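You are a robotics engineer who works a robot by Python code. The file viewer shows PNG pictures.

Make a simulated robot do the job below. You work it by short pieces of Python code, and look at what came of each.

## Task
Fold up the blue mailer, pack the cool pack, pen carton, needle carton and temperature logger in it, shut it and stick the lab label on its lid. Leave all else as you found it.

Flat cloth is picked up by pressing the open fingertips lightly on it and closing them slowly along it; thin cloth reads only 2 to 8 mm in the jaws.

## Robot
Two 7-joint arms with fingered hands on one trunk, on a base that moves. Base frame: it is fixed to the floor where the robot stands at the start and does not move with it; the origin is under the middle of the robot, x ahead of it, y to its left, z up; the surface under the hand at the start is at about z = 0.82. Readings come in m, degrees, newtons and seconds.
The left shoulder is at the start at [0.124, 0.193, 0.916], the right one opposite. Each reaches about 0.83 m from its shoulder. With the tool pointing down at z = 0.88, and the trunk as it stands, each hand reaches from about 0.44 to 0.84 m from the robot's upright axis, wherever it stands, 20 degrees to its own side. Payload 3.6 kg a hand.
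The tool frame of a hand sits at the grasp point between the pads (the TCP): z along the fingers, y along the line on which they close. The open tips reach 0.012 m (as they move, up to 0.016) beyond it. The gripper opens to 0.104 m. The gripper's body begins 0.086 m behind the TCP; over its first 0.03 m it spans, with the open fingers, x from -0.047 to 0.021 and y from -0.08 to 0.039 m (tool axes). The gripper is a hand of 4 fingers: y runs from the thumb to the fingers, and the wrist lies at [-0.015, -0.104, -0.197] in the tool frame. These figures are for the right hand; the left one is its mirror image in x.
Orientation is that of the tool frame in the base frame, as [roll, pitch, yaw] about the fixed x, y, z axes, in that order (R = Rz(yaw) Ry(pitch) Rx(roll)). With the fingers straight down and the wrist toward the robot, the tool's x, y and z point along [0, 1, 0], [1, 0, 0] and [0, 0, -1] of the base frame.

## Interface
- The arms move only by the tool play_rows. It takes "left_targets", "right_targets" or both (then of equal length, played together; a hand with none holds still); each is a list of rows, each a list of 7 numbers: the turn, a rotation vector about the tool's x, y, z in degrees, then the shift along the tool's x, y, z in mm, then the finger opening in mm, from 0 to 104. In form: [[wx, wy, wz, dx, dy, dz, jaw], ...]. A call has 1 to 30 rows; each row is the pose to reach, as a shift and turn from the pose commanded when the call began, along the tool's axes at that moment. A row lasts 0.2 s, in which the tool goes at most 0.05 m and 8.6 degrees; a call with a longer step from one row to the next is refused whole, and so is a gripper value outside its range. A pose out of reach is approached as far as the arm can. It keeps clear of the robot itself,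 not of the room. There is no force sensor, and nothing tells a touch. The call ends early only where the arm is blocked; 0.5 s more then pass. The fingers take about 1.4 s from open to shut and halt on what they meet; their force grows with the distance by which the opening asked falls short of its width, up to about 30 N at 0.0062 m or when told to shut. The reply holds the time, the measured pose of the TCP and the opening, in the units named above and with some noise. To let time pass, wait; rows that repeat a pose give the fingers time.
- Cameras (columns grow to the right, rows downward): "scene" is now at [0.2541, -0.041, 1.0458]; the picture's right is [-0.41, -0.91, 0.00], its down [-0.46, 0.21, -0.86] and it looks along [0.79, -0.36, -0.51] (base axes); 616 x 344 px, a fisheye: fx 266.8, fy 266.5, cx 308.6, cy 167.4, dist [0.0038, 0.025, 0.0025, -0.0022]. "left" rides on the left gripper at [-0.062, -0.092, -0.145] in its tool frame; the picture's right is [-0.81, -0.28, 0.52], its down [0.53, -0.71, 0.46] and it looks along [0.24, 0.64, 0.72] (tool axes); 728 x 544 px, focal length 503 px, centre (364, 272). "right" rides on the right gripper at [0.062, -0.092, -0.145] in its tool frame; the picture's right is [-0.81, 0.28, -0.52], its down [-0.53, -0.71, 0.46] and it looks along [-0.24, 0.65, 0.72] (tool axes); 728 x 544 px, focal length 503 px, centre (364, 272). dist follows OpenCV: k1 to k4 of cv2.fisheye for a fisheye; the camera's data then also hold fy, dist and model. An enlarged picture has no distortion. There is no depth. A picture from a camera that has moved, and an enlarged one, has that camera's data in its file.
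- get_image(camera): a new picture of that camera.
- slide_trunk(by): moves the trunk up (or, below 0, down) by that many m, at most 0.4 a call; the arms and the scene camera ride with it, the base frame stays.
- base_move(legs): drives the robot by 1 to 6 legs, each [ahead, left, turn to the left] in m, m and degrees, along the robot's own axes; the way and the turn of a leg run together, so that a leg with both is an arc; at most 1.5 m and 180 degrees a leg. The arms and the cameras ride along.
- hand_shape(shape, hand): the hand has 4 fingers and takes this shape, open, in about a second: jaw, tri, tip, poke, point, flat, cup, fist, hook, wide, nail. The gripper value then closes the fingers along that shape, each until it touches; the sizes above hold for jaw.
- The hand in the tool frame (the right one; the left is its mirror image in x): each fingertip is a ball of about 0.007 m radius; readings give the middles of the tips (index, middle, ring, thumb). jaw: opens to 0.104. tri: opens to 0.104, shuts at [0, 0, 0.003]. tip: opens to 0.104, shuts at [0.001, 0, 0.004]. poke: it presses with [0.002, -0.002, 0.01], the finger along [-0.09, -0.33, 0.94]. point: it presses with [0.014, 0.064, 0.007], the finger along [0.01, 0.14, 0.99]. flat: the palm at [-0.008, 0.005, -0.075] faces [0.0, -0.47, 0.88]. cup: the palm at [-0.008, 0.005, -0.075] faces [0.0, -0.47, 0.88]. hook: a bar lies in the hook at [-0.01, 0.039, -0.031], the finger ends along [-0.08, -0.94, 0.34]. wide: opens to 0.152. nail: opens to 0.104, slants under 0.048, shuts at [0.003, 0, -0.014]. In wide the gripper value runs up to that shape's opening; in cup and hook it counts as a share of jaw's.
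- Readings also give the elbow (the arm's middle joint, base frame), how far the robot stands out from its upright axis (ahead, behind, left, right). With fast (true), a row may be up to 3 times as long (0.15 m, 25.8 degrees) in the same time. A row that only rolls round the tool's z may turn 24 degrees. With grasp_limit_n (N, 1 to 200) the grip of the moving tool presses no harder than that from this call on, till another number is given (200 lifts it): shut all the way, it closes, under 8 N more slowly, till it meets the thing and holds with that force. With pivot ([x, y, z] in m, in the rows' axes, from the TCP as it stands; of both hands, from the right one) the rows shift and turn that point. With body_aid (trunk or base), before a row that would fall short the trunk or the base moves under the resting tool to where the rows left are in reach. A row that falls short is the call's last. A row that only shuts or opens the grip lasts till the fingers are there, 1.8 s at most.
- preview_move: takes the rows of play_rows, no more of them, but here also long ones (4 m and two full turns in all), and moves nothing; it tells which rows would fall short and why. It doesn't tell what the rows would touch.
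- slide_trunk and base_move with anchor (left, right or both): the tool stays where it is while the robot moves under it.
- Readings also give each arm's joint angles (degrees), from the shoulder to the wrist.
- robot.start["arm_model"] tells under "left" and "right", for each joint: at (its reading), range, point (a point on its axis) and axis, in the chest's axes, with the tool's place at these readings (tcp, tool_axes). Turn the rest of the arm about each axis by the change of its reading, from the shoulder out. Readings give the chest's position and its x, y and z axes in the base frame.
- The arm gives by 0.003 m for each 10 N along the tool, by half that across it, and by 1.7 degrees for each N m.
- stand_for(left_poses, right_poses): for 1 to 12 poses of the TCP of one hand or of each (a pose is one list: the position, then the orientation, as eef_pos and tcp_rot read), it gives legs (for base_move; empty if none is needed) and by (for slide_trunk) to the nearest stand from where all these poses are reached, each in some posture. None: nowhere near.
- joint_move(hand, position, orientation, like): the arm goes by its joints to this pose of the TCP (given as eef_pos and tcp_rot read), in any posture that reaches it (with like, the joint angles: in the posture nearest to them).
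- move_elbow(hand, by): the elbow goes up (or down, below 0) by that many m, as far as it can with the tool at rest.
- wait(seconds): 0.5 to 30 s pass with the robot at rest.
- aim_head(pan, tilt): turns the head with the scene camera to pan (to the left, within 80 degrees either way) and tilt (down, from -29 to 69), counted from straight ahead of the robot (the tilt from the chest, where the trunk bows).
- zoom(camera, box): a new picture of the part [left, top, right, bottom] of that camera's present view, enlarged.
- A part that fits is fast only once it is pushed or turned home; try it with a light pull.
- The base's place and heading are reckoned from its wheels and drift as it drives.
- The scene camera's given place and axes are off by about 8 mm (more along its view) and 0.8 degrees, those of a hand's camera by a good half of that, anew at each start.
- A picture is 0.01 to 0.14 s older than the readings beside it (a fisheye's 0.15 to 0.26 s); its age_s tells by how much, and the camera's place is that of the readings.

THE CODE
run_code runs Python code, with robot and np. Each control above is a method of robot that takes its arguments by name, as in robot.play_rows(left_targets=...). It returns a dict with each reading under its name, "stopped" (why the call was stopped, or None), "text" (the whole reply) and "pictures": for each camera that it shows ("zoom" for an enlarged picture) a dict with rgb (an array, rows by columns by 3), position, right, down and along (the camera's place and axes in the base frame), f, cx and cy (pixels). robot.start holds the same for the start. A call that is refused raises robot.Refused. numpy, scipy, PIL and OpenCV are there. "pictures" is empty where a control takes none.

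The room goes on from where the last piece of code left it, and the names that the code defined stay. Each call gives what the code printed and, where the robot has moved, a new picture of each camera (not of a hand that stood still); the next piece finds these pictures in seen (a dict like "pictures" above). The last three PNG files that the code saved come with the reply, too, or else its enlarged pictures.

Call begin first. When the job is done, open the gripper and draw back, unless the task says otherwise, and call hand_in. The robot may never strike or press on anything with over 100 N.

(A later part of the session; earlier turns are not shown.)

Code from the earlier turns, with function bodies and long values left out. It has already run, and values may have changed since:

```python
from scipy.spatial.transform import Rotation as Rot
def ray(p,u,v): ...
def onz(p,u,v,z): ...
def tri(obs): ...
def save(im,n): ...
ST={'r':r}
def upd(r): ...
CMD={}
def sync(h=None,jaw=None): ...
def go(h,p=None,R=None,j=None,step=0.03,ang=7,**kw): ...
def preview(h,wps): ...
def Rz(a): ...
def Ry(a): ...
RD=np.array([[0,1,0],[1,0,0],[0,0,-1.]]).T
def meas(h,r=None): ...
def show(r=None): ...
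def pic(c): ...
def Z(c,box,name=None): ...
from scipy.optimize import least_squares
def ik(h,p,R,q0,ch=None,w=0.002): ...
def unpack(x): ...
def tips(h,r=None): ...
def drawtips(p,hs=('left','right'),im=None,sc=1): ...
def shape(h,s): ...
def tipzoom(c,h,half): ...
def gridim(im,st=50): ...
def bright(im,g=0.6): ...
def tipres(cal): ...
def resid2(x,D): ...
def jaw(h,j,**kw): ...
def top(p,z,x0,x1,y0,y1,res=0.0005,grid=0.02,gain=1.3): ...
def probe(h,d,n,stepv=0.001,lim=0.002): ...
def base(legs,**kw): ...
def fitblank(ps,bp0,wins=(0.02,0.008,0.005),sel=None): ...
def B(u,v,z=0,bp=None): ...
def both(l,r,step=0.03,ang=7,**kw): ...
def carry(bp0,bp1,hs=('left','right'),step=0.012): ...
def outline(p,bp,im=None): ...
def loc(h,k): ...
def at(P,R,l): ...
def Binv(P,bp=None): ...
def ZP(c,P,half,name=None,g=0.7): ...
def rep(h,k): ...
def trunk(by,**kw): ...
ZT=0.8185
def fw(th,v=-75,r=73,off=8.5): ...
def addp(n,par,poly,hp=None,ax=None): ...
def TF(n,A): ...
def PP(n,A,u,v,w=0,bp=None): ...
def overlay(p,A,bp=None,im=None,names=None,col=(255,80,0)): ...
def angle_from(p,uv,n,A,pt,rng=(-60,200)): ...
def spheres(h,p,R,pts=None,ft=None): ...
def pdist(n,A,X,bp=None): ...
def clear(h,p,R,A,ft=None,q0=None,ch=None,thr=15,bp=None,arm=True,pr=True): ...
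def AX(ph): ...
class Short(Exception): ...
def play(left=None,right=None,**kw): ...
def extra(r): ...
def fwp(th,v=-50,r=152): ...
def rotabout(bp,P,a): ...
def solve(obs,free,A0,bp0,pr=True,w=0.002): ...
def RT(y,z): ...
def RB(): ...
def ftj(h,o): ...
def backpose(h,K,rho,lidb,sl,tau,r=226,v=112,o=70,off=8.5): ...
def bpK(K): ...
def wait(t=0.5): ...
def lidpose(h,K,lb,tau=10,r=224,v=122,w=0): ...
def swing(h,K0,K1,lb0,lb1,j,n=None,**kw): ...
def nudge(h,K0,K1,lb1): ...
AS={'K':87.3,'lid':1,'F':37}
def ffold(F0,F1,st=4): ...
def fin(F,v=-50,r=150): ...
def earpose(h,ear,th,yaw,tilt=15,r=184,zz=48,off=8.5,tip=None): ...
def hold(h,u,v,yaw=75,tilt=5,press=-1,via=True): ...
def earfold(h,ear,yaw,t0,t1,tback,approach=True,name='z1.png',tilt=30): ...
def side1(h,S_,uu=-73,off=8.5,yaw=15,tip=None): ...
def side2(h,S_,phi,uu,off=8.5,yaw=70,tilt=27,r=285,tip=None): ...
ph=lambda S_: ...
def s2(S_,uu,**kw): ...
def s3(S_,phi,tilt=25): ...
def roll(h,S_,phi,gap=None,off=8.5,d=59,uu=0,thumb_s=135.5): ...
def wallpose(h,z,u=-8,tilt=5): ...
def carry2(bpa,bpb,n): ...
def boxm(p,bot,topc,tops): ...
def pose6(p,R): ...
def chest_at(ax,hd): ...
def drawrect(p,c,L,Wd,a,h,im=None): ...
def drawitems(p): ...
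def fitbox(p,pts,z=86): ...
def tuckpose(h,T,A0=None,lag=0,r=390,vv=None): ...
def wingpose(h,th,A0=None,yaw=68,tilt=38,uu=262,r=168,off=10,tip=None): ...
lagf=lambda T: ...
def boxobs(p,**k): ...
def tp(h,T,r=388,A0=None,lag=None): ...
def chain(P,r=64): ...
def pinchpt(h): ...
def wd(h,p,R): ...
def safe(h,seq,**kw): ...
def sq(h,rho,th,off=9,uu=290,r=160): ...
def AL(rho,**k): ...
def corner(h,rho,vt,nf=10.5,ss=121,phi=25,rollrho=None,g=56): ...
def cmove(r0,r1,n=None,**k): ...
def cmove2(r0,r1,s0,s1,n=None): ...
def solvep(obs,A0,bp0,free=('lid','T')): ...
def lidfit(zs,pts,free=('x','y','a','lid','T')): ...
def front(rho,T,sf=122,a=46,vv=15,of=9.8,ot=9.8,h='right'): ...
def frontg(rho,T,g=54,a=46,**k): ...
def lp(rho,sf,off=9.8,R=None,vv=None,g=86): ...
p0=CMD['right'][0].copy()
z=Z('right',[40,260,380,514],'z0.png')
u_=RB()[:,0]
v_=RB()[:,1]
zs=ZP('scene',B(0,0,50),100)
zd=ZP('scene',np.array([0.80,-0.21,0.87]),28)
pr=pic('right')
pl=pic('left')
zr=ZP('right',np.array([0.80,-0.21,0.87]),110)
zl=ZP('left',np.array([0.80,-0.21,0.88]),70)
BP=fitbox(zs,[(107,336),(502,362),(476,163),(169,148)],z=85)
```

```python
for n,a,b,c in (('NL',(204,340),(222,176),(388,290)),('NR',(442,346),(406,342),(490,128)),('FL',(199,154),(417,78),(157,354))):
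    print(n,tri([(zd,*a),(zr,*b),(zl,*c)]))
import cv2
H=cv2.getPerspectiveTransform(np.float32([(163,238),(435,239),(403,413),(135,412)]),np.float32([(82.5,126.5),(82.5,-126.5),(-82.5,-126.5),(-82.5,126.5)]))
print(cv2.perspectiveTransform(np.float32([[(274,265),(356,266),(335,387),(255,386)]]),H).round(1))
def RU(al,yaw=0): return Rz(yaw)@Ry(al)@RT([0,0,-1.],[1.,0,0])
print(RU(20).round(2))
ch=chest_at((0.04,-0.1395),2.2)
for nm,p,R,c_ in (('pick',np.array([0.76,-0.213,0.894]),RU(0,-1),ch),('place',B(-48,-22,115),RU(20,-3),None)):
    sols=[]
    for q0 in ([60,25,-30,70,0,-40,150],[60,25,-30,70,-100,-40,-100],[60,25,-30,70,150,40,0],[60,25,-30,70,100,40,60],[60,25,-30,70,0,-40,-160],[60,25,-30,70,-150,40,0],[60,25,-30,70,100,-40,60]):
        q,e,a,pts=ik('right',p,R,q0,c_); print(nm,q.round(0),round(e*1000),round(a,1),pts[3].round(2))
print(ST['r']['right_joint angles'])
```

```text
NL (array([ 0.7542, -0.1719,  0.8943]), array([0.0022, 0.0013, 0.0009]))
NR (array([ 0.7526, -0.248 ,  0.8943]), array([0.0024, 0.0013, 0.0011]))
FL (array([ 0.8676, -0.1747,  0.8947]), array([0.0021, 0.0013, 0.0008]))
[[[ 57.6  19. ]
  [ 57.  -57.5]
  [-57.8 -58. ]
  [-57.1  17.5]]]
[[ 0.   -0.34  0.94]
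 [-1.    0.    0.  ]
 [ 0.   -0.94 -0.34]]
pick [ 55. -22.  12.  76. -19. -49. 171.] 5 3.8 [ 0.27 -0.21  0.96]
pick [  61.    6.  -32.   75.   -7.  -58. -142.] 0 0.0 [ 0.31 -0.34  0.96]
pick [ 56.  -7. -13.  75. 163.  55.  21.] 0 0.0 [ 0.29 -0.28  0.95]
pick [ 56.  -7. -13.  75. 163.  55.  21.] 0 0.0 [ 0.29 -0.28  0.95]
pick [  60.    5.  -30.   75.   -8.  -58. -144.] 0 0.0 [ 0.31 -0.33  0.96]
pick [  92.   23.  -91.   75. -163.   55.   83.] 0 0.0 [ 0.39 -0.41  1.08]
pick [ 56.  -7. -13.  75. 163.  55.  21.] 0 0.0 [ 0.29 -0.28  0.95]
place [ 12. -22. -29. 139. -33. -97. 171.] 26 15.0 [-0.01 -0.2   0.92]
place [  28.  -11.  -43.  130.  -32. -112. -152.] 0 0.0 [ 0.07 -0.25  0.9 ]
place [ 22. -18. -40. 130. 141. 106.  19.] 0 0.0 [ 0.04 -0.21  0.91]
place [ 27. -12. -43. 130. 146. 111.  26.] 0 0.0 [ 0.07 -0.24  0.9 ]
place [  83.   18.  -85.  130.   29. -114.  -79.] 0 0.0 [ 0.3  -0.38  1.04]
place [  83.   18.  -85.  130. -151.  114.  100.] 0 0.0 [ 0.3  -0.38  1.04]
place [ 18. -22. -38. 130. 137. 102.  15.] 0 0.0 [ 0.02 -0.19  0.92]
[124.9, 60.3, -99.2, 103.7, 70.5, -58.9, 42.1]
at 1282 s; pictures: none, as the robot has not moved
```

```python
upd(robot.move_elbow(hand='right',by=-0.15)); sync('right'); jaw('right',26)
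WO=np.array([-0.015,-0.104,-0.197]); ax=np.array([0,0.104,0.197])/np.hypot(0.104,0.197)
Wp=np.array([0.40,-0.33,1.12]); R1=Ry(-34)@RD
seq=[(Wp-R1@WO,R1)]
Rt=RU(0)
for sg in (1,-1):
    Rm=R1@Rot.from_rotvec(ax*np.radians(90*sg)).as_matrix(); print(sg,'fingers toward',Rm[:,1].round(2))
sg=1 if (R1@Rot.from_rotvec(ax*np.pi/2).as_matrix())[1,1]<0 else -1
for a_ in (45,90,135,180):
    Rm=R1@Rot.from_rotvec(ax*np.radians(a_*sg)).as_matrix(); seq.append((Wp-Rm@WO,Rm))
print(seq[-1][0],seq[-1][1].round(2))
safe('right',seq,ang=8); show()
```

```text
1 fingers toward [ 0.41 -0.88 -0.22]
-1 fingers toward [ 0.41  0.88 -0.22]
[ 0.5964 -0.345   1.0148] [[ 0.   -0.01  1.  ]
 [-1.   -0.    0.  ]
 [ 0.   -1.   -0.01]]
left [0.4787 0.1498 1.0005] gap 0.1036 jaw err [0.  0.  0.1] [0. 0. 0.] elb [0.14  0.289 1.019] q [53.0, 46.4, -0.5, 100.8, 83.6, -82.0, -34.0]
right [ 0.5978 -0.3452  1.0167] gap 0.024 jaw err [ 1.5 -0.2  1.9] [ 0.  -0.1  0.2] elb [ 0.193 -0.295  0.923] q [49.7, -5.2, 6.7, 116.0, -2.8, -86.7, 172.9]
at 1294 s; pictures: scene, right
```

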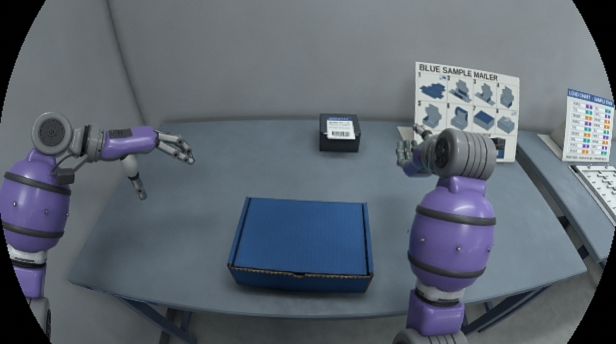

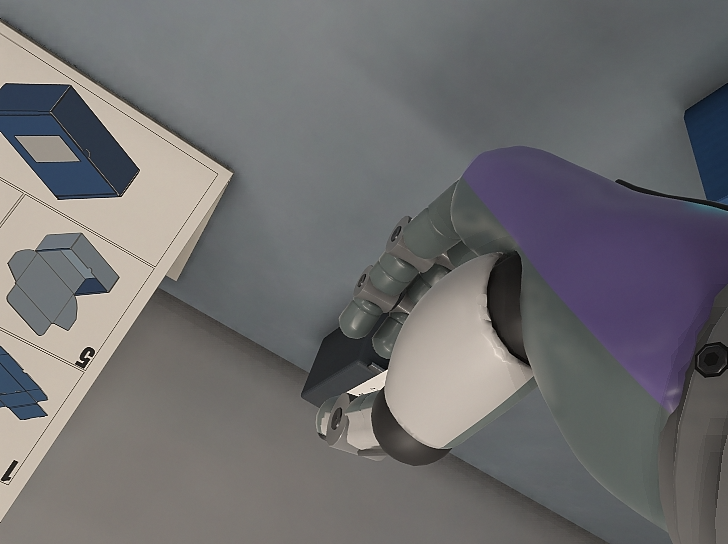

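```python
seq=[]
for a_ in (135,90,45,0,-45,-90,-135,-180):
    Rm=R1@Rot.from_rotvec(ax*np.radians(a_)).as_matrix(); seq.append((Wp-Rm@WO,Rm))
safe('right',seq[:4],ang=8); print(ST['r']['right_joint angles']); safe('right',seq[4:],ang=8); show()
```

```text
[70.5, 49.3, -47.6, 116.1, 7.2, -63.7, 60.6]
left [0.4787 0.1498 1.0004] gap 0.1036 jaw err [0. 0. 0.] [0. 0. 0.] elb [0.144 0.289 1.017] q [52.8, 46.3, -0.6, 100.7, 83.6, -81.9, -34.1]
right [ 0.5961 -0.3438  1.0172] gap 0.024 jaw err [-0.3  1.2  2.4] [-0.2 -0.2  0.1] elb [ 0.241 -0.565  1.185] q [113.8, 56.7, -102.4, 116.2, 28.9, -60.8, -97.4]
at 1307 s; pictures: scene, right
```

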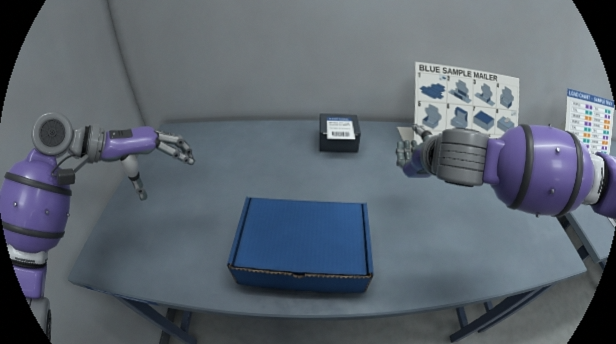

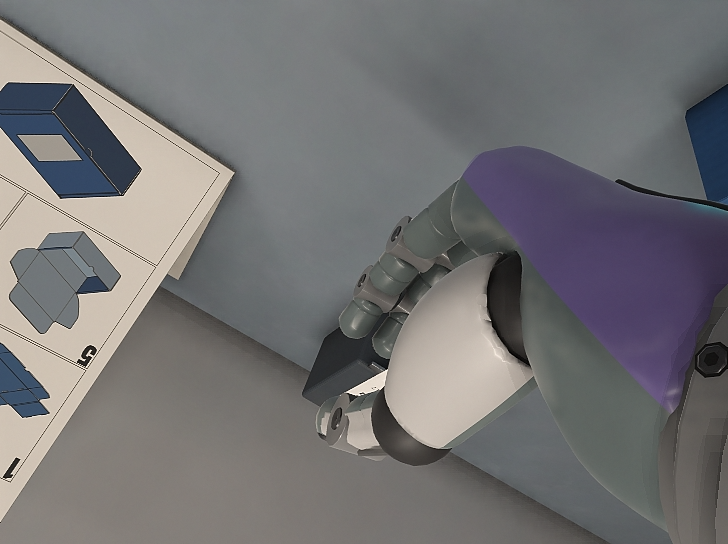

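```python
AS.update(K=90,lid=91,T=88,WL=90,WR=90,F=88)
base([[0.065,0,0]])
Rk=RU(0,-1.2); pk=np.array([0.761,-0.215,0.8945])
seq=[(np.array([0.68,-0.26,0.96]),Rk),(pk-[0.05,0,0]+[0,0,0.01],Rk),(pk-[0.04,0,0],Rk)]
print(preview('right',seq+[(pk,Rk)])[:200]); clear('right',pk,Rk,AS,ftj('right',24),thr=40)
safe('right',seq,step=0.02); wait(0.6); sync('right'); show()
zr=ZP('right',np.array([0.77,-0.21,0.894]),120); save(gridim(zr['rgb']),'z1.png'); zl=ZP('left',np.array([0.76,-0.21,0.89]),80); save(gridim(zl['rgb']),'z2.png'); zd=ZP('scene',np.array([0.79,-0.21,0.89]),34); save(gridim(zd['rgb']),'z3.png')
```

```text
robot [ 0.0321 -0.134   0.    ] 2.0 None [0.633, 0.26, 0.505, 0.506]
every row is in reach
right fingertips at the last pose, as now bent (base frame): [[0.723, -0.333, 0.874], [0.726, -0.317, 0.874], [0.726, -0.299, 0.873], [0.723, -0.327, 0.915]]
('q', [100, 21, -102, 73, 21, -52, -90], 'e 0 0.0', 'elb', [0.39, -0.4, 1.11]) {'palm/table': 32, 'f0/table': 34, 'f1/table': 34, 'f2/table': 29}
left [0.5452 0.1525 1.0003] gap 0.1036 jaw err [0.7 0.5 0.2] [0. 0. 0.] elb [0.207 0.289 1.018] q [53.0, 46.3, -0.6, 100.7, 83.6, -81.9, -34.0]
right [ 0.7211 -0.2141  0.8927] gap 0.024 jaw err [0. 0. 0.] [0. 0. 0.] elb [ 0.388 -0.428  1.108] q [99.5, 25.9, -103.3, 85.3, 17.8, -59.6, -85.6]
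at 1313 s; pictures: scene, right, left, z1.png, z2.png, z3.png
```

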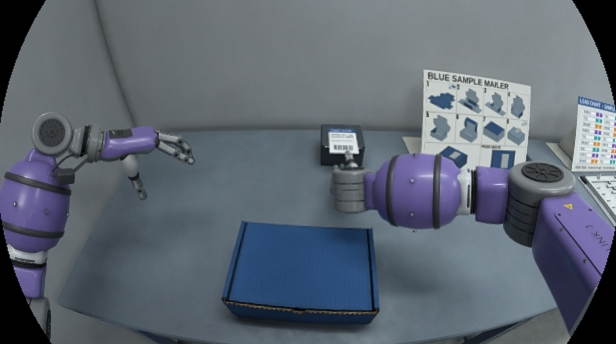

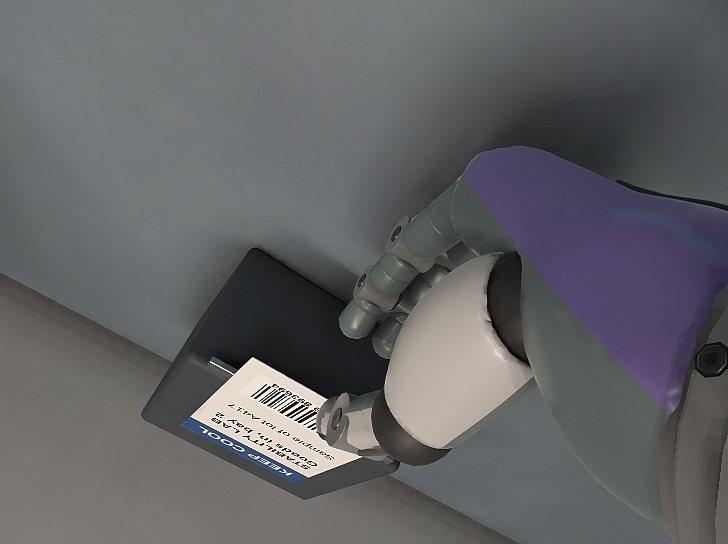

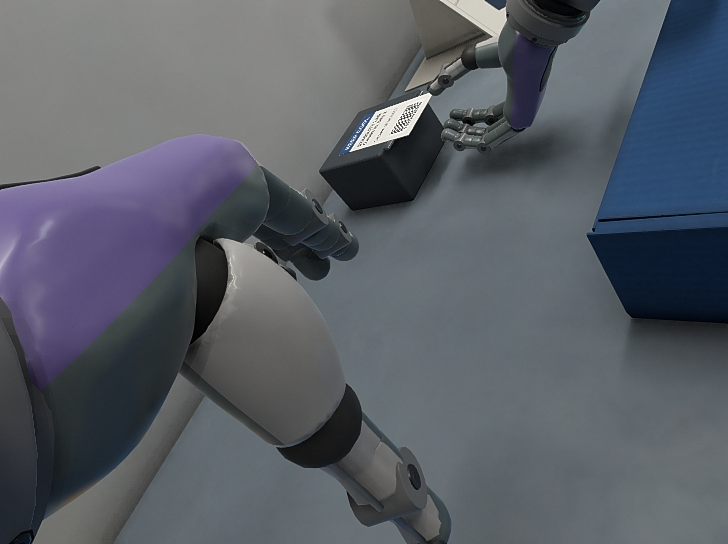

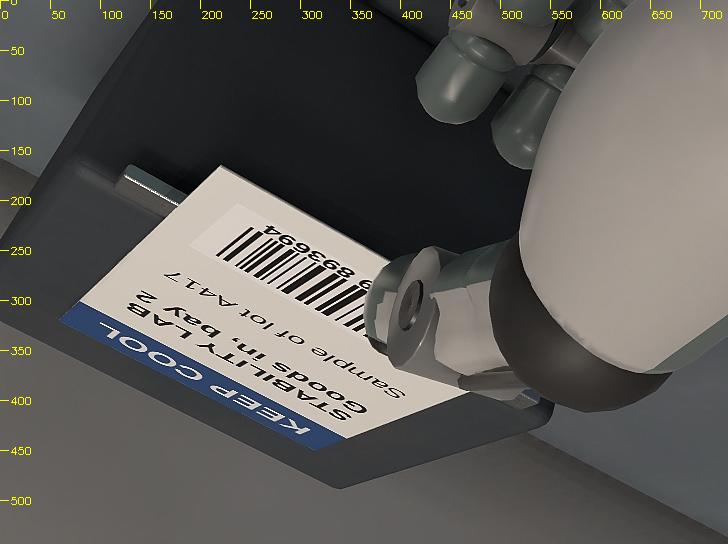

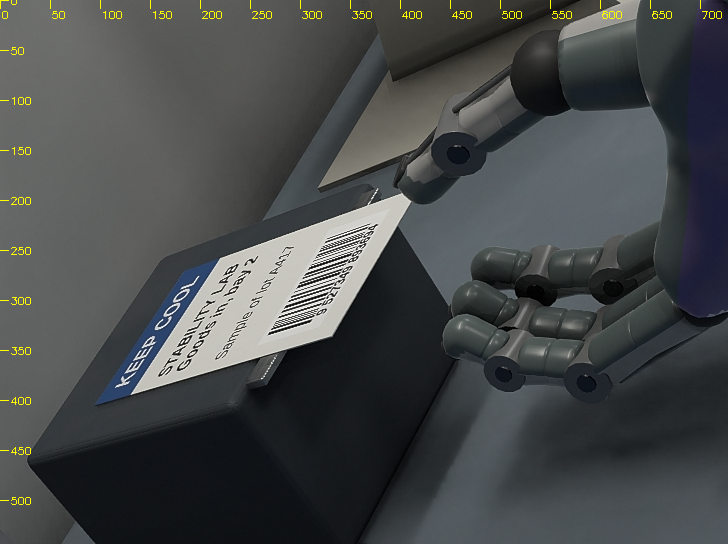

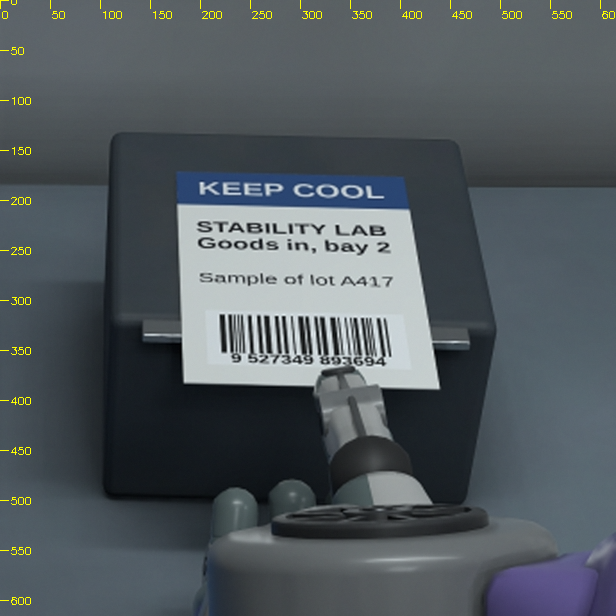

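```python
NR,e1=tri([(zr,221,166),(zl,410,199),(zd,440,389)]); NL,e2=tri([(zl,333,337),(zd,184,382)]); FL,e3=tri([(zr,313,450),(zl,96,403),(zd,176,171)]); FR,e4=tri([(zr,58,319),(zd,404,176),(zl,188,260)]); BR,e5=tri([(zr,124,176),(zl,378,189),(zd,469,346)])
print(NR,e1,NL,e2,FL,e3,FR,e4,BR,e5)
mid=(NR+NL)/2; yaw=np.degrees(np.arctan2(*((FL+FR-NL-NR)[[1,0]]))); print(mid,yaw)
Rk=RU(0,yaw); pk=mid+Rz(yaw)@np.array([0.0085,-0.004,0]); print(pk)
go('right',pk-[0.02,0,0],Rk,step=0.01); wait(0.3); e=meas('right')[0]-CMD['right'][0]; print(e)
go('right',pk-e,Rk,step=0.005); wait(0.5); show(); print(tips('right'))
zr=ZP('right',np.array([0.77,-0.21,0.894]),130); save(gridim(zr['rgb']),'z1.png'); zl=ZP('left',np.array([0.765,-0.21,0.894]),50); save(gridim(zl['rgb']),'z2.png')
```

```text
[ 0.7567 -0.2477  0.8924] [0.0032 0.0013 0.0034] [ 0.7539 -0.1724  0.893 ] [0.0004 0.0004] [ 0.8664 -0.1746  0.8956] [0.003  0.0013 0.002 ] [ 0.8607 -0.2502  0.898 ] [0.002  0.0017 0.0006] [ 0.7756 -0.2598  0.8942] [0.0035 0.0012 0.0029]
[ 0.7553 -0.2101  0.8927] -1.213989686661533
[ 0.7637 -0.2142  0.8927]
[ 0.0007 -0.0014  0.0006]
left [0.5452 0.1525 1.0003] gap 0.1036 jaw err [0.7 0.5 0.2] [0. 0. 0.] elb [0.207 0.289 1.018] q [53.0, 46.3, -0.6, 100.7, 83.6, -81.9, -34.0]
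right [ 0.7619 -0.2144  0.8935] gap 0.024 jaw err [-1.1 -1.5  1.4] [0.3 0.1 0.4] elb [ 0.395 -0.402  1.11 ] q [99.8, 21.7, -102.4, 72.8, 21.5, -51.4, -90.4]
[[ 0.7663 -0.2197  0.8735]
 [ 0.765  -0.2024  0.8735]
 [ 0.7637 -0.1861  0.8736]
 [ 0.7657 -0.2147  0.9145]]
at 1317 s; pictures: scene, right, z1.png, z2.png
```

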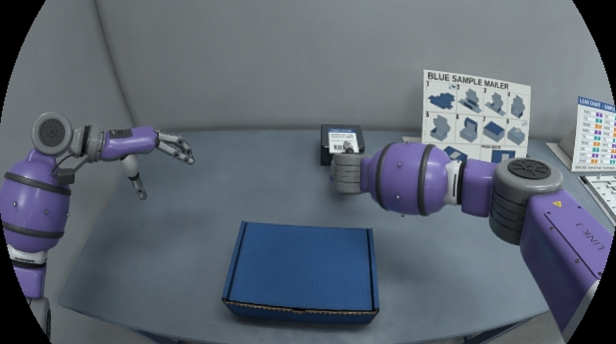

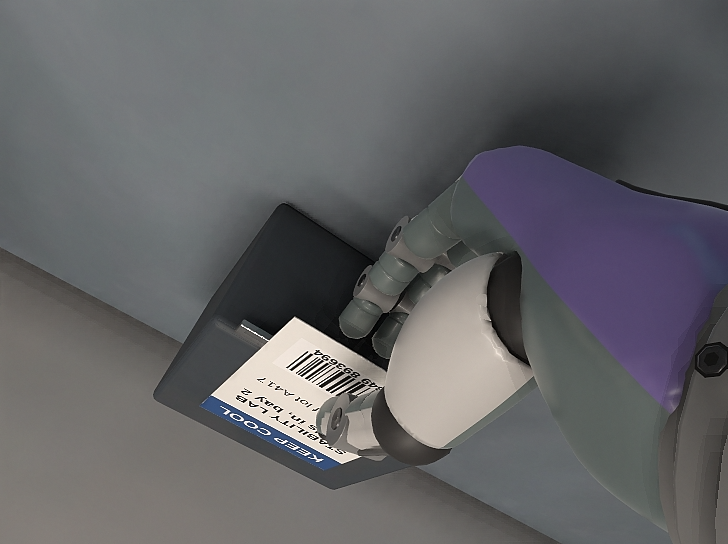

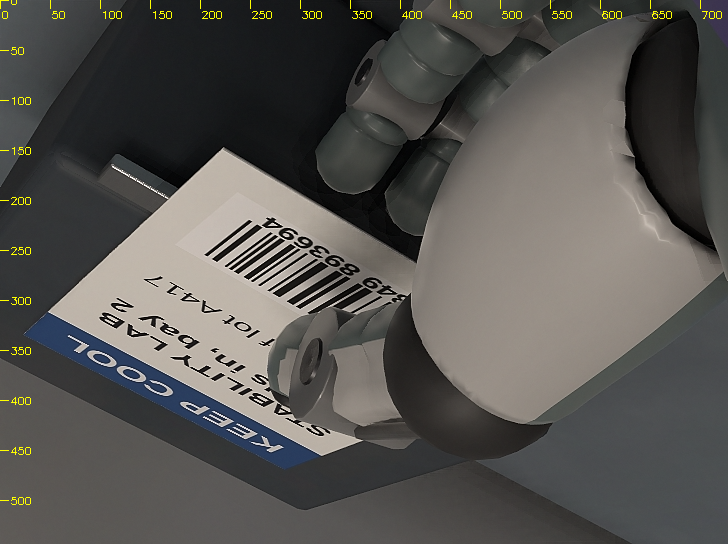

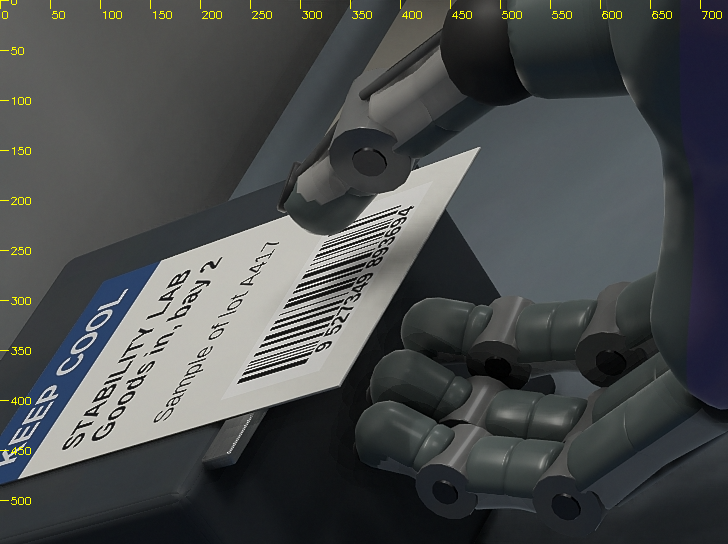

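```python
jaw('right',12,grasp_limit_n=12); jaw('right',0,grasp_limit_n=12); wait(0.5); show(); print(tips('right'))
zl=ZP('left',np.array([0.78,-0.21,0.894]),75); save(gridim(zl['rgb']),'z1.png')
go('right',CMD['right'][0]+[-0.012,0,0.003],step=0.003); wait(0.5); show()
zl=ZP('left',np.array([0.78,-0.21,0.894]),75); save(gridim(zl['rgb']),'z2.png')
```

```text
left [0.545  0.1525 1.0003] gap 0.1036 jaw err [0.5 0.5 0.2] [0. 0. 0.] elb [0.207 0.289 1.018] q [53.0, 46.3, -0.6, 100.7, 83.6, -81.9, -34.0]
right [ 0.7626 -0.2146  0.8931] gap 0.0001 jaw err [-0.5 -1.7  1. ] [ 0.2 -0.   0.2] elb [ 0.395 -0.402  1.11 ] q [99.8, 21.7, -102.4, 72.8, 21.5, -51.5, -90.4]
[[ 0.7638 -0.22    0.8891]
 [ 0.7667 -0.2037  0.8905]
 [ 0.7633 -0.1857  0.8917]
 [ 0.7663 -0.2145  0.9003]]
left [0.5452 0.1525 1.0003] gap 0.1036 jaw err [0.7 0.5 0.2] [0. 0. 0.] elb [0.207 0.289 1.018] q [53.0, 46.3, -0.6, 100.7, 83.6, -81.9, -34.0]
right [ 0.7518 -0.2155  0.8964] gap 0.0001 jaw err [ 0.8 -2.6  1.3] [0.3 0.1 0.3] elb [ 0.392 -0.412  1.112] q [100.0, 23.2, -102.3, 77.0, 20.6, -53.9, -89.3]
at 1322 s; pictures: scene, right, z1.png, z2.png
```

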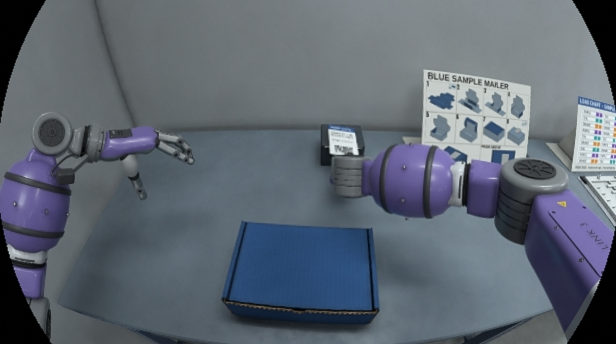

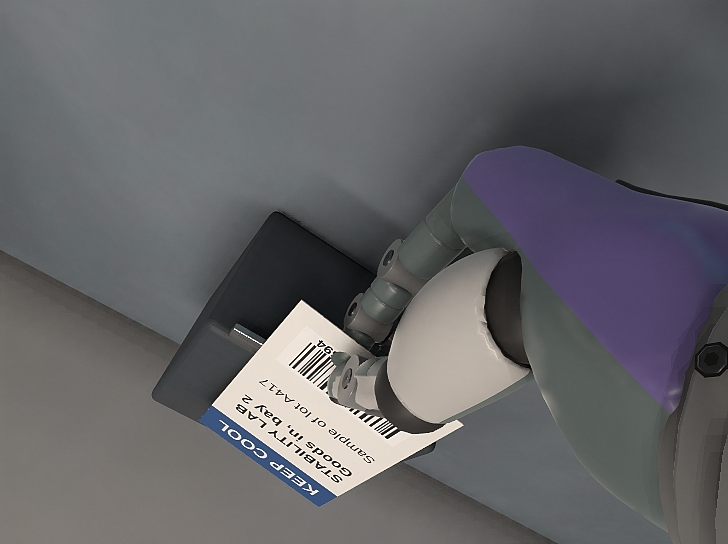

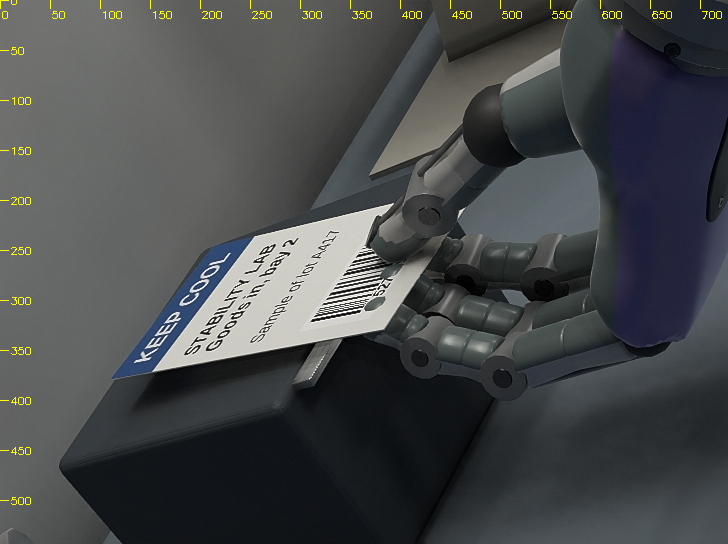

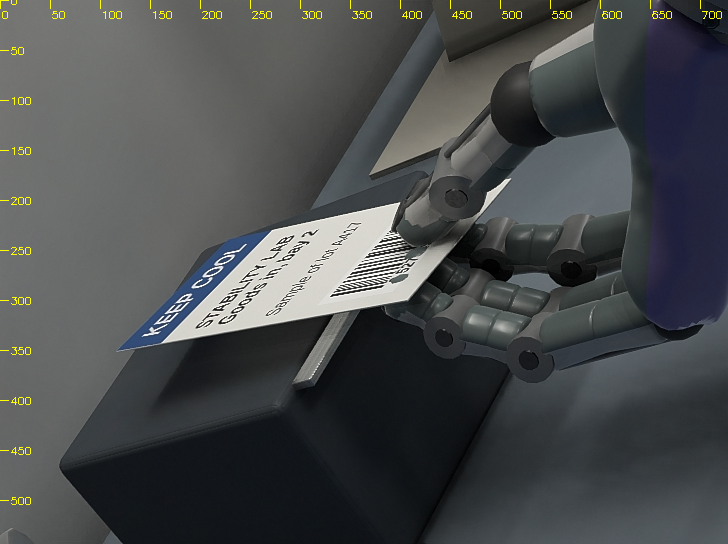

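```python
go('right',CMD['right'][0]+[-0.03,0,0.02],step=0.008); go('right',np.array([0.63,-0.19,0.97]),step=0.015); wait(0.8); show()
c_=meas('right')[0]+[0.045,0,0.008]
pr=pic('right'); zr=ZP('right',c_,175); save(gridim(zr['rgb']),'z1.png'); zl=ZP('left',c_,110); save(gridim(zl['rgb']),'z2.png'); zd=ZP('scene',c_,42); save(gridim(zd['rgb']),'z3.png'); pm,Rm=meas('right')
```

```text
left [0.5452 0.1525 1.0003] gap 0.1036 jaw err [0.7 0.5 0.2] [0. 0. 0.] elb [0.207 0.29  1.019] q [52.9, 46.3, -0.6, 100.7, 83.6, -81.9, -34.1]
right [ 0.6308 -0.1918  0.9717] gap 0.0001 jaw err [ 0.8 -1.8  1.7] [0.4 0.1 0.3] elb [ 0.385 -0.455  1.14 ] q [105.0, 31.3, -100.9, 112.9, 21.1, -80.5, -82.5]
at 1326 s; pictures: scene, right, z1.png, z2.png, z3.png
```

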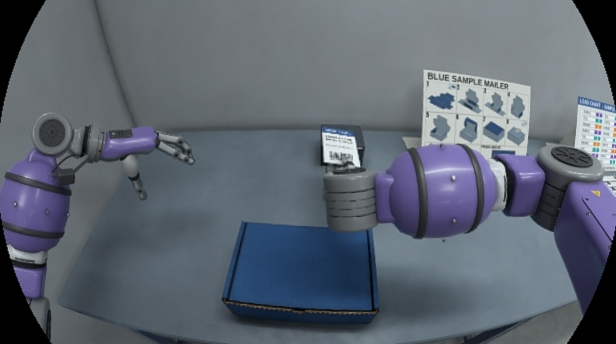

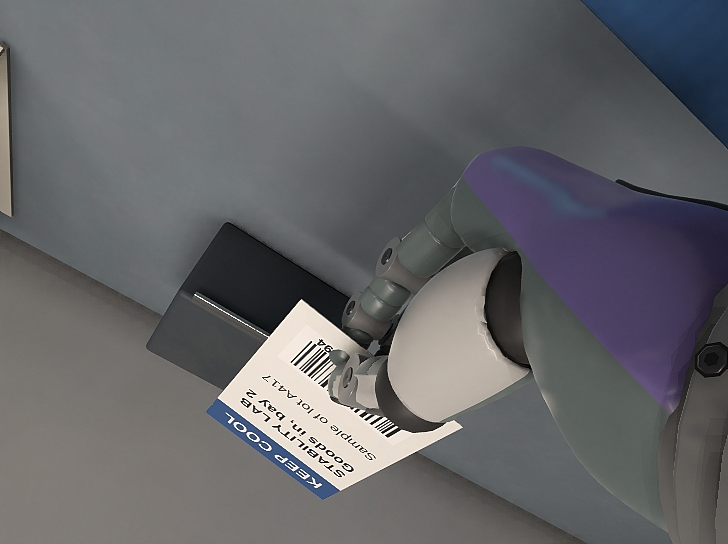

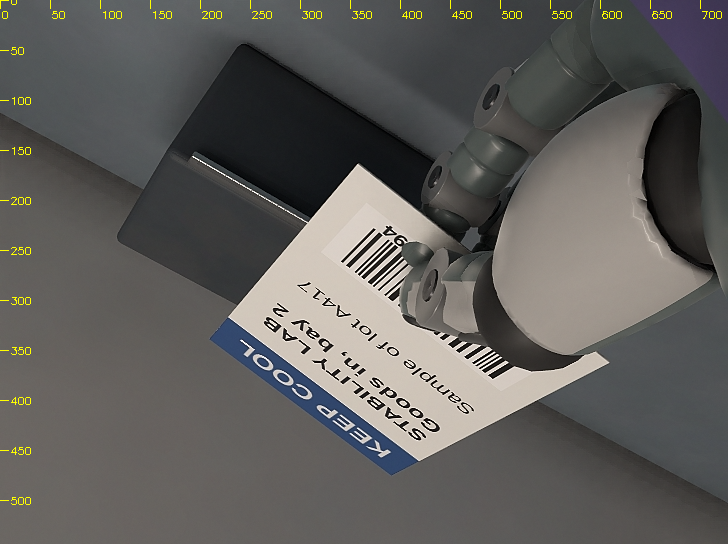

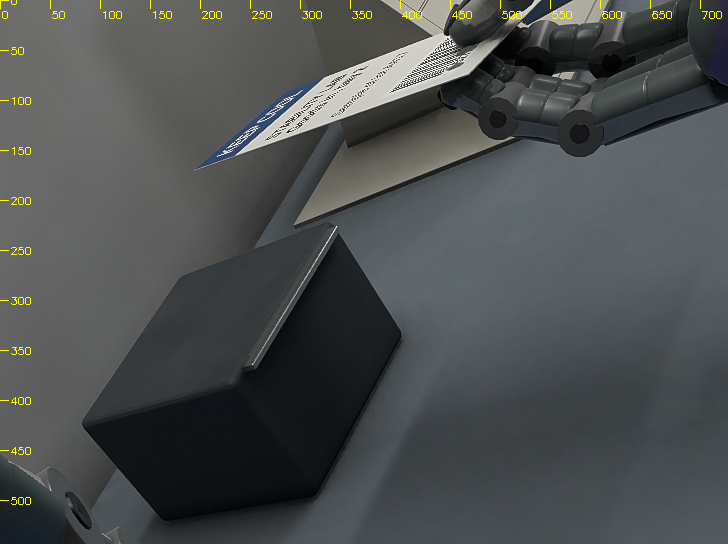

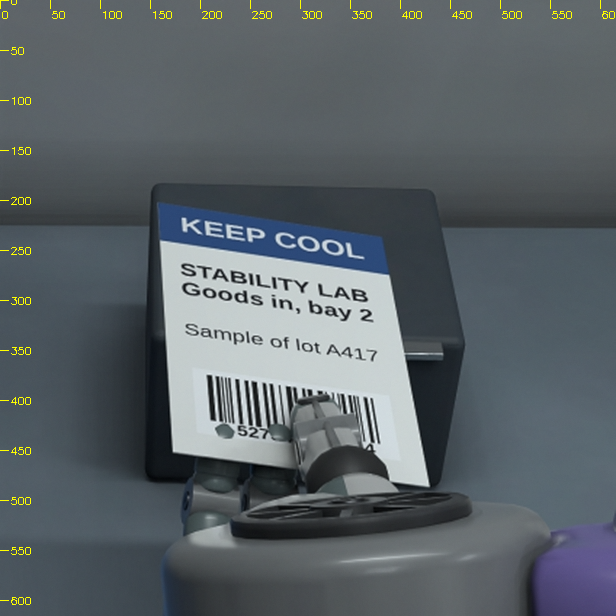

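```python
LC={'NL':(-0.0567,0.038,0),'NR':(-0.0567,-0.038,0),'FL':(0.0567,0.038,0),'FR':(0.0567,-0.038,0)}
def fitlabel(obs,c0,R0=np.eye(3)):
    def f(x):
        R=Rot.from_rotvec(x[3:]).as_matrix()@R0; o=[]
        for p,n,uv in obs:
            X=x[:3]+R@np.array(LC[n]); d=ray(p,*uv); e=X-p['position']; o+=list((e-d*(e@d))*1000)
        return o
    s=least_squares(f,np.r_[c0,0,0,0]); R=Rot.from_rotvec(s.x[3:]).as_matrix()@R0
    print('label',s.x[:3].round(4),Rot.from_matrix(R).as_euler('xyz',degrees=True).round(1),np.linalg.norm(s.fun.reshape(-1,3),axis=1).round(1)); return s.x[:3],R
obs=[(zr,'NR',(358,164)),(zr,'FR',(209,337)),(zr,'FL',(392,475)),(zr,'NL',(609,362)),(zl,'FL',(194,169)),(zl,'NL',(468,75)),(zd,'FL',(157,202)),(zd,'FR',(383,238)),(zd,'NL',(172,452)),(zd,'NR',(431,487))]
cl,Rl_=fitlabel(obs,c_); cl2,Rl2=fitlabel(obs[:4],c_)
LH=(Rm.T@(cl-pm),Rm.T@Rl_); print(LH[0])
base([[-0.15,0,0]]); CMD['right'][2]=0; upd(robot.aim_head(pan=0,tilt=48)); wait(0.6); show()
zs=ZP('scene',B(0,0,50),95); save(gridim(zs['rgb']),'z1.png')
```

```text
label [ 0.6761 -0.1875  0.9759] [10.6 -5.   0.9] [1.6 1.3 1.4 1.4 0.9 0.4 1.3 1.7 1.6 1.7]
label [ 0.6765 -0.1879  0.9772] [10.7 -5.   1. ] [0.2 0.2 0.2 0.1]
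[-0.0051 -0.0042  0.0453]
robot [-0.1149 -0.1389  0.    ] 2.0999999999999996 None [0.607, 0.26, 0.506, 0.395]
left [0.3917 0.1498 1.0009] gap 0.1036 jaw err [-1.1  1.1  0.8] [0. 0. 0.] elb [0.055 0.285 1.016] q [52.9, 46.3, -0.6, 100.7, 83.6, -81.9, -34.1]
right [ 0.478  -0.195   0.9713] gap 0.0001 jaw err [-0.8  0.1  0.2] [-0.1  0.   0. ] elb [ 0.234 -0.459  1.137] q [105.0, 31.3, -100.9, 112.9, 21.1, -80.5, -82.5]
at 1330 s; pictures: scene, right, left, z1.png
```

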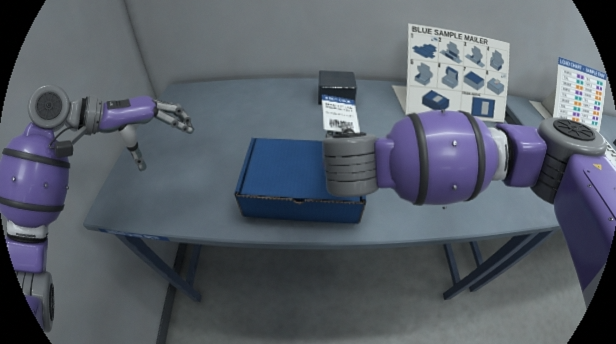

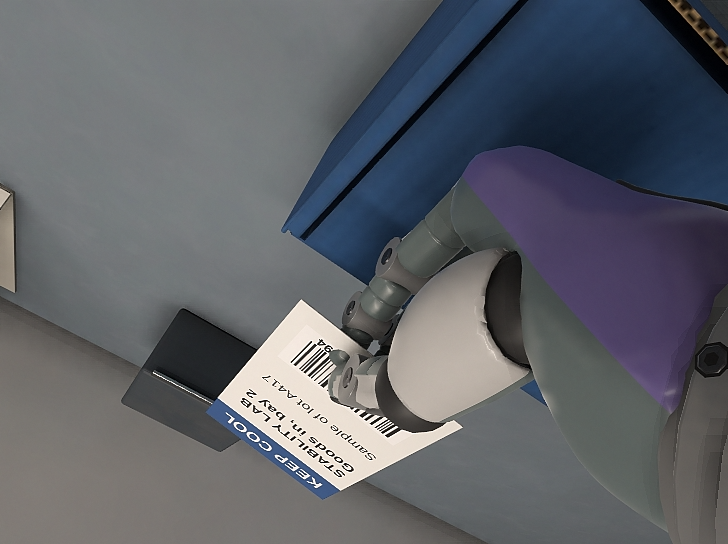

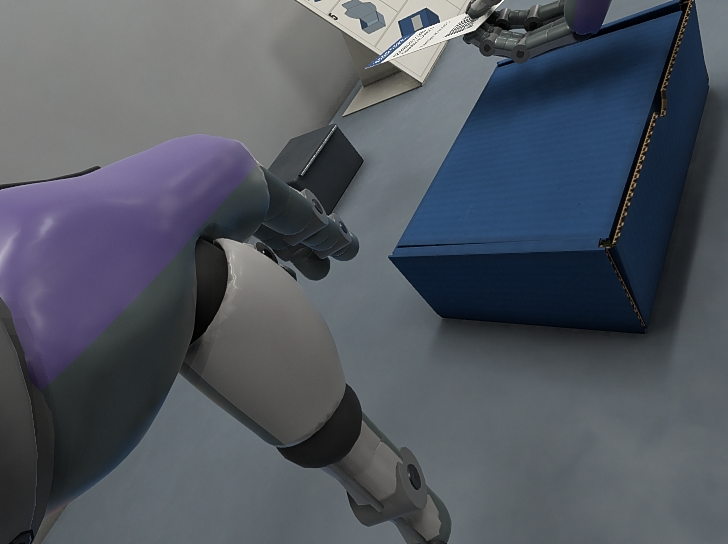

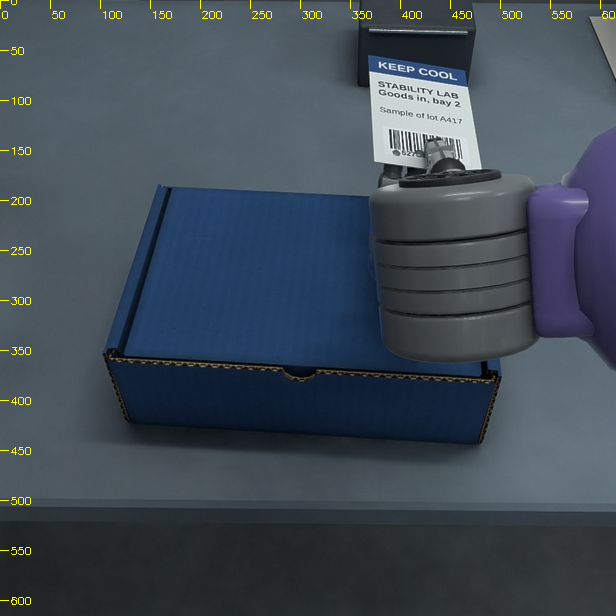

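```python
show()
print(BP, AS)
print(LH)
```

```text
left [0.3917 0.1498 1.0009] gap 0.1036 jaw err [-1.1  1.1  0.8] [0. 0. 0.] elb [0.055 0.285 1.016] q [52.9, 46.3, -0.6, 100.7, 83.6, -81.9, -34.1]
right [ 0.478  -0.195   0.9713] gap 0.0001 jaw err [-0.8  0.1  0.2] [-0.1  0.   0. ] elb [ 0.234 -0.459  1.137] q [105.0, 31.3, -100.9, 112.9, 21.1, -80.5, -82.5]
[ 0.431  -0.1134  0.8213 -2.8966] {'K': 90, 'lid': 91, 'F': 88, 'eKR': 90, 'eFR': 90, 'SR': 90, 'PR': 90, 'IR': 90, 'eKL': 90, 'eFL': 90, 'SL': 90, 'PL': 90, 'IL': 90, 'T': 88, 'WL': 90, 'WR': 90}
(array([-0.0051, -0.0042,  0.0453]), array([[-0.0321, -0.9831,  0.1804],
       [-0.0895, -0.177 , -0.9801],
       [ 0.9955, -0.0476, -0.0823]]))
at 1330 s; pictures: none, as the robot has not moved
```

```python
ps=pic('scene'); pl=pic('left'); pr_=pic('right')
A2,BP2=solve(boxobs(zs,FLt=(104,354),FRt=(502,376),RLt=(159,185),FLb=(126,421),FRb=(481,444)),['x','y','a'],AS,BP)
save(overlay(ps,AS,BP2,names=['lid','F']),'z1.png')
save(overlay(pl,AS,BP2,names=['lid','F']),'z2.png')
save(overlay(pr_,AS,BP2,names=['lid','F']),'z3.png')
```

```text
{'K': 90.0, 'lid': 91.0, 'F': 88.0, 'eKR': 90.0, 'eFR': 90.0, 'SR': 90.0, 'PR': 90.0, 'IR': 90.0, 'eKL': 90.0, 'eFL': 90.0, 'SL': 90.0, 'PL': 90.0, 'IL': 90.0, 'T': 88.0, 'WL': 90.0, 'WR': 90.0} [ 0.434  -0.1126  0.8213 -2.8907] res [1.3 1.5 0.7 2.3 0.9]
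at 1330 s; pictures: z1.png, z2.png, z3.png
```

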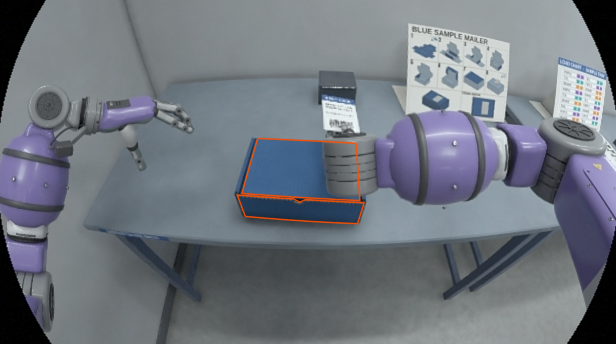

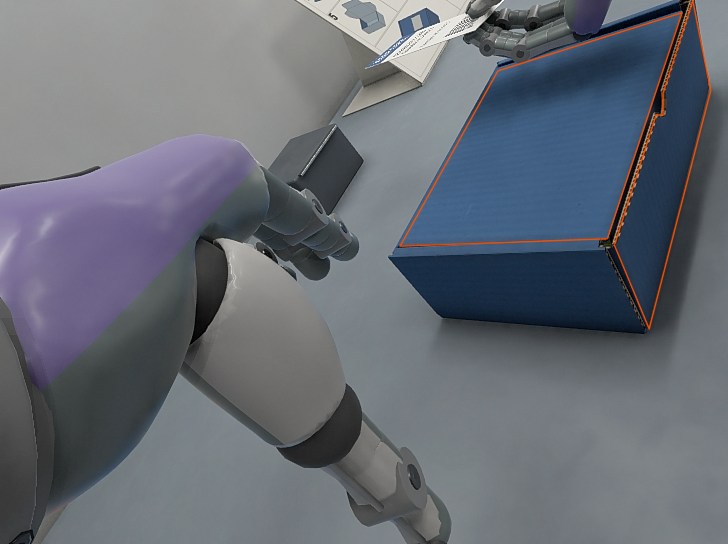

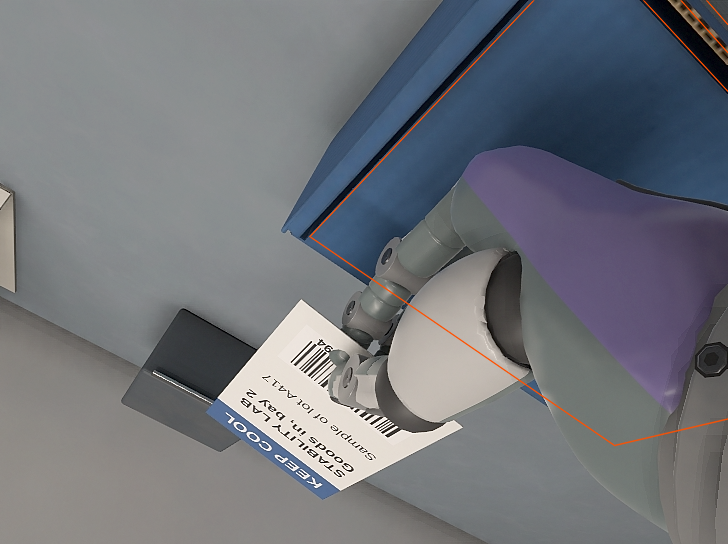

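```python
BP=BP2
zc=Z('scene',[455,80,505,125],'z1.png')
zr=Z('right',[190,280,480,520],'z2.png')
print(LC)
def labpose(pitch,u_far=56.5,v=-20,zfar=87,yaw=0):
    RL=Rz(BP[3]+yaw)@Ry(pitch)
    c=B(u_far,v,zfar)-RL@np.array([0.0565,0,0])
    R=RL@LH[1].T
    return c-R@LH[0],R
for pit in (10,14,18,22):
    p,R=labpose(pit)
    print(pit,p.round(4),Binv(p).round(1),'wd',wd('right',p,R))
    clear('right',p,R,AS,ftj('right',0.0) if True else None,thr=25)
print(Binv(tips('right')).round(1))
```

```text
{'NL': (-0.0567, 0.038, 0), 'NR': (-0.0567, -0.038, 0), 'FL': (0.0567, 0.038, 0), 'FR': (0.0567, -0.038, 0)}
10 [ 0.3889 -0.1339  0.9238] [-44.  -23.6 105.3] wd 0.39
('q', [101, 14, -100, 111, 37, -101, -81], 'e 0 0.0', 'elb', [0.25, -0.37, 1.12]) {'f0/F': 2, 'f1/F': -1, 'f2/F': -4, 'f0/lid': 6, 'f1/lid': 2, 'f2/lid': -6, 'th/lid': 21, 'f0/T': 6, 'f1/T': 3, 'f2/T': -4}
14 [ 0.3904 -0.134   0.9307] [-42.4 -23.6 112.2] wd 0.393
('q', [103, 15, -98, 110, 43, -100, -83], 'e 0 0.0', 'elb', [0.26, -0.37, 1.13]) {'f0/F': 12, 'f1/F': 9, 'f2/F': 3, 'f0/lid': 15, 'f1/lid': 11, 'f2/lid': 3, 'f0/T': 15, 'f1/T': 12, 'f2/T': 3}
18 [ 0.3924 -0.1341  0.9376] [-40.4 -23.6 119.1] wd 0.398
('q', [104, 15, -96, 109, 48, -99, -86], 'e 0 0.0', 'elb', [0.26, -0.37, 1.13]) {'f0/F': 22, 'f1/F': 18, 'f2/F': 11, 'f0/lid': 22, 'f1/lid': 18, 'f2/lid': 12, 'f0/T': 24, 'f1/T': 21, 'f2/T': 12}
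22 [ 0.3949 -0.1342  0.9442] [-38.  -23.6 125.7] wd 0.405
('q', [106, 16, -93, 107, 54, -99, -89], 'e 0 0.0', 'elb', [0.26, -0.37, 1.14]) {'f2/F': 20, 'f2/lid': 21, 'f2/T': 21}
[[ 51.3 -85.6 147.2]
 [ 50.7 -68.6 150.5]
 [ 47.1 -52.  152.3]
 [ 50.3 -80.3 158.4]]
at 1330 s; pictures: z1.png, z2.png
```

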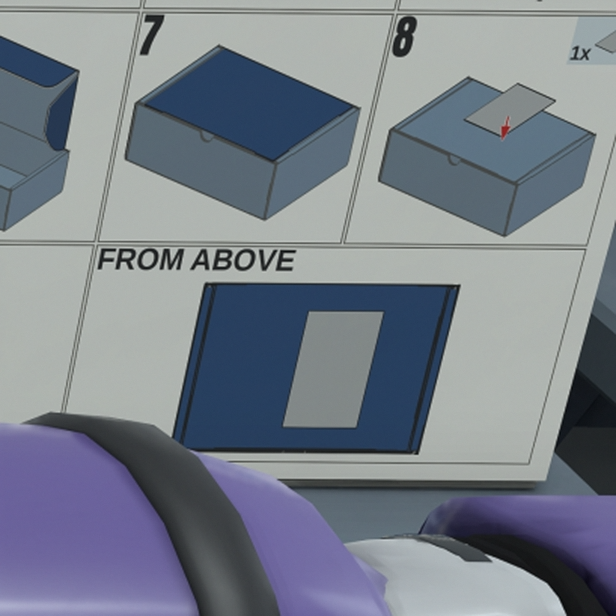

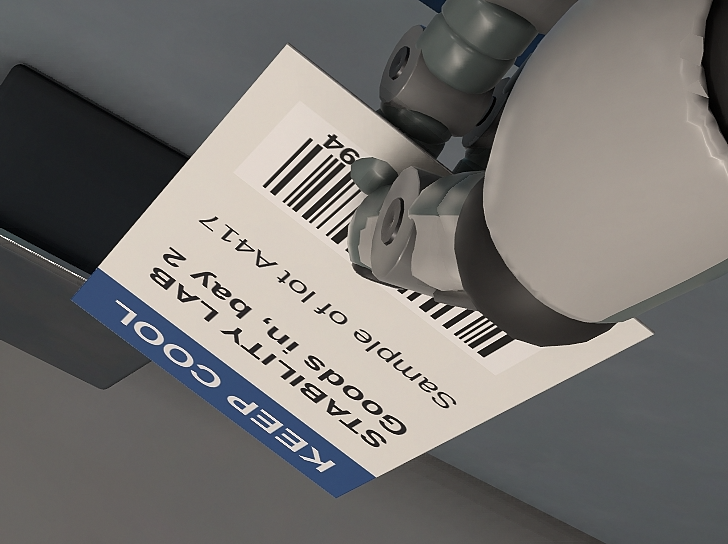

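```python
p,R=meas('right')
pc,Rc=CMD['right'][0],CMD['right'][1]
c,RL=fitlabel([(zr,'NR',(288,44)),(zr,'FR',(71,301)),(zr,'FL',(336,498)),(zr,'NL',(654,335))],p+R@LH[0])
print((c-p)@R, R.T@RL)
CMD['right'][2]=0
p1,R1=labpose(20,zfar=87+22)
pm=(CMD['right'][0]+p1)/2; pm[2]=0.98
print(p1)
safe('right',[(pm,CMD['right'][1]),(p1+[0,0,0.012],R1),(p1,R1)],step=0.012,ang=3)
show(); print(Binv(tips('right')).round(1))
```

```text
label [ 0.5252 -0.1906  0.9782] [10.5 -5.2  1.2] [0.2 0.2 0.2 0.1]
[-0.005  -0.007   0.0471] [[-0.0332 -0.9833  0.1788]
 [-0.0924 -0.1751 -0.9802]
 [ 0.9952 -0.0491 -0.0851]]
[ 0.3936 -0.1342  0.9629]
left [0.3917 0.1497 1.0008] gap 0.1036 jaw err [-1.1  1.   0.7] [0. 0. 0.] elb [0.055 0.285 1.016] q [52.9, 46.3, -0.6, 100.7, 83.6, -81.9, -34.1]
right [ 0.3927 -0.1344  0.9624] gap 0.0001 jaw err [-0.9 -0.2 -0.5] [-0.1 -0.2  0.1] elb [ 0.259 -0.376  1.142] q [106.0, 15.8, -91.6, 109.1, 52.4, -101.5, -88.6]
[[-39.6 -30.5 138.7]
 [-37.8 -13.8 137.4]
 [-41.1   3.7 138. ]
 [-35.8 -23.2 148. ]]
at 1335 s; pictures: scene, right
```

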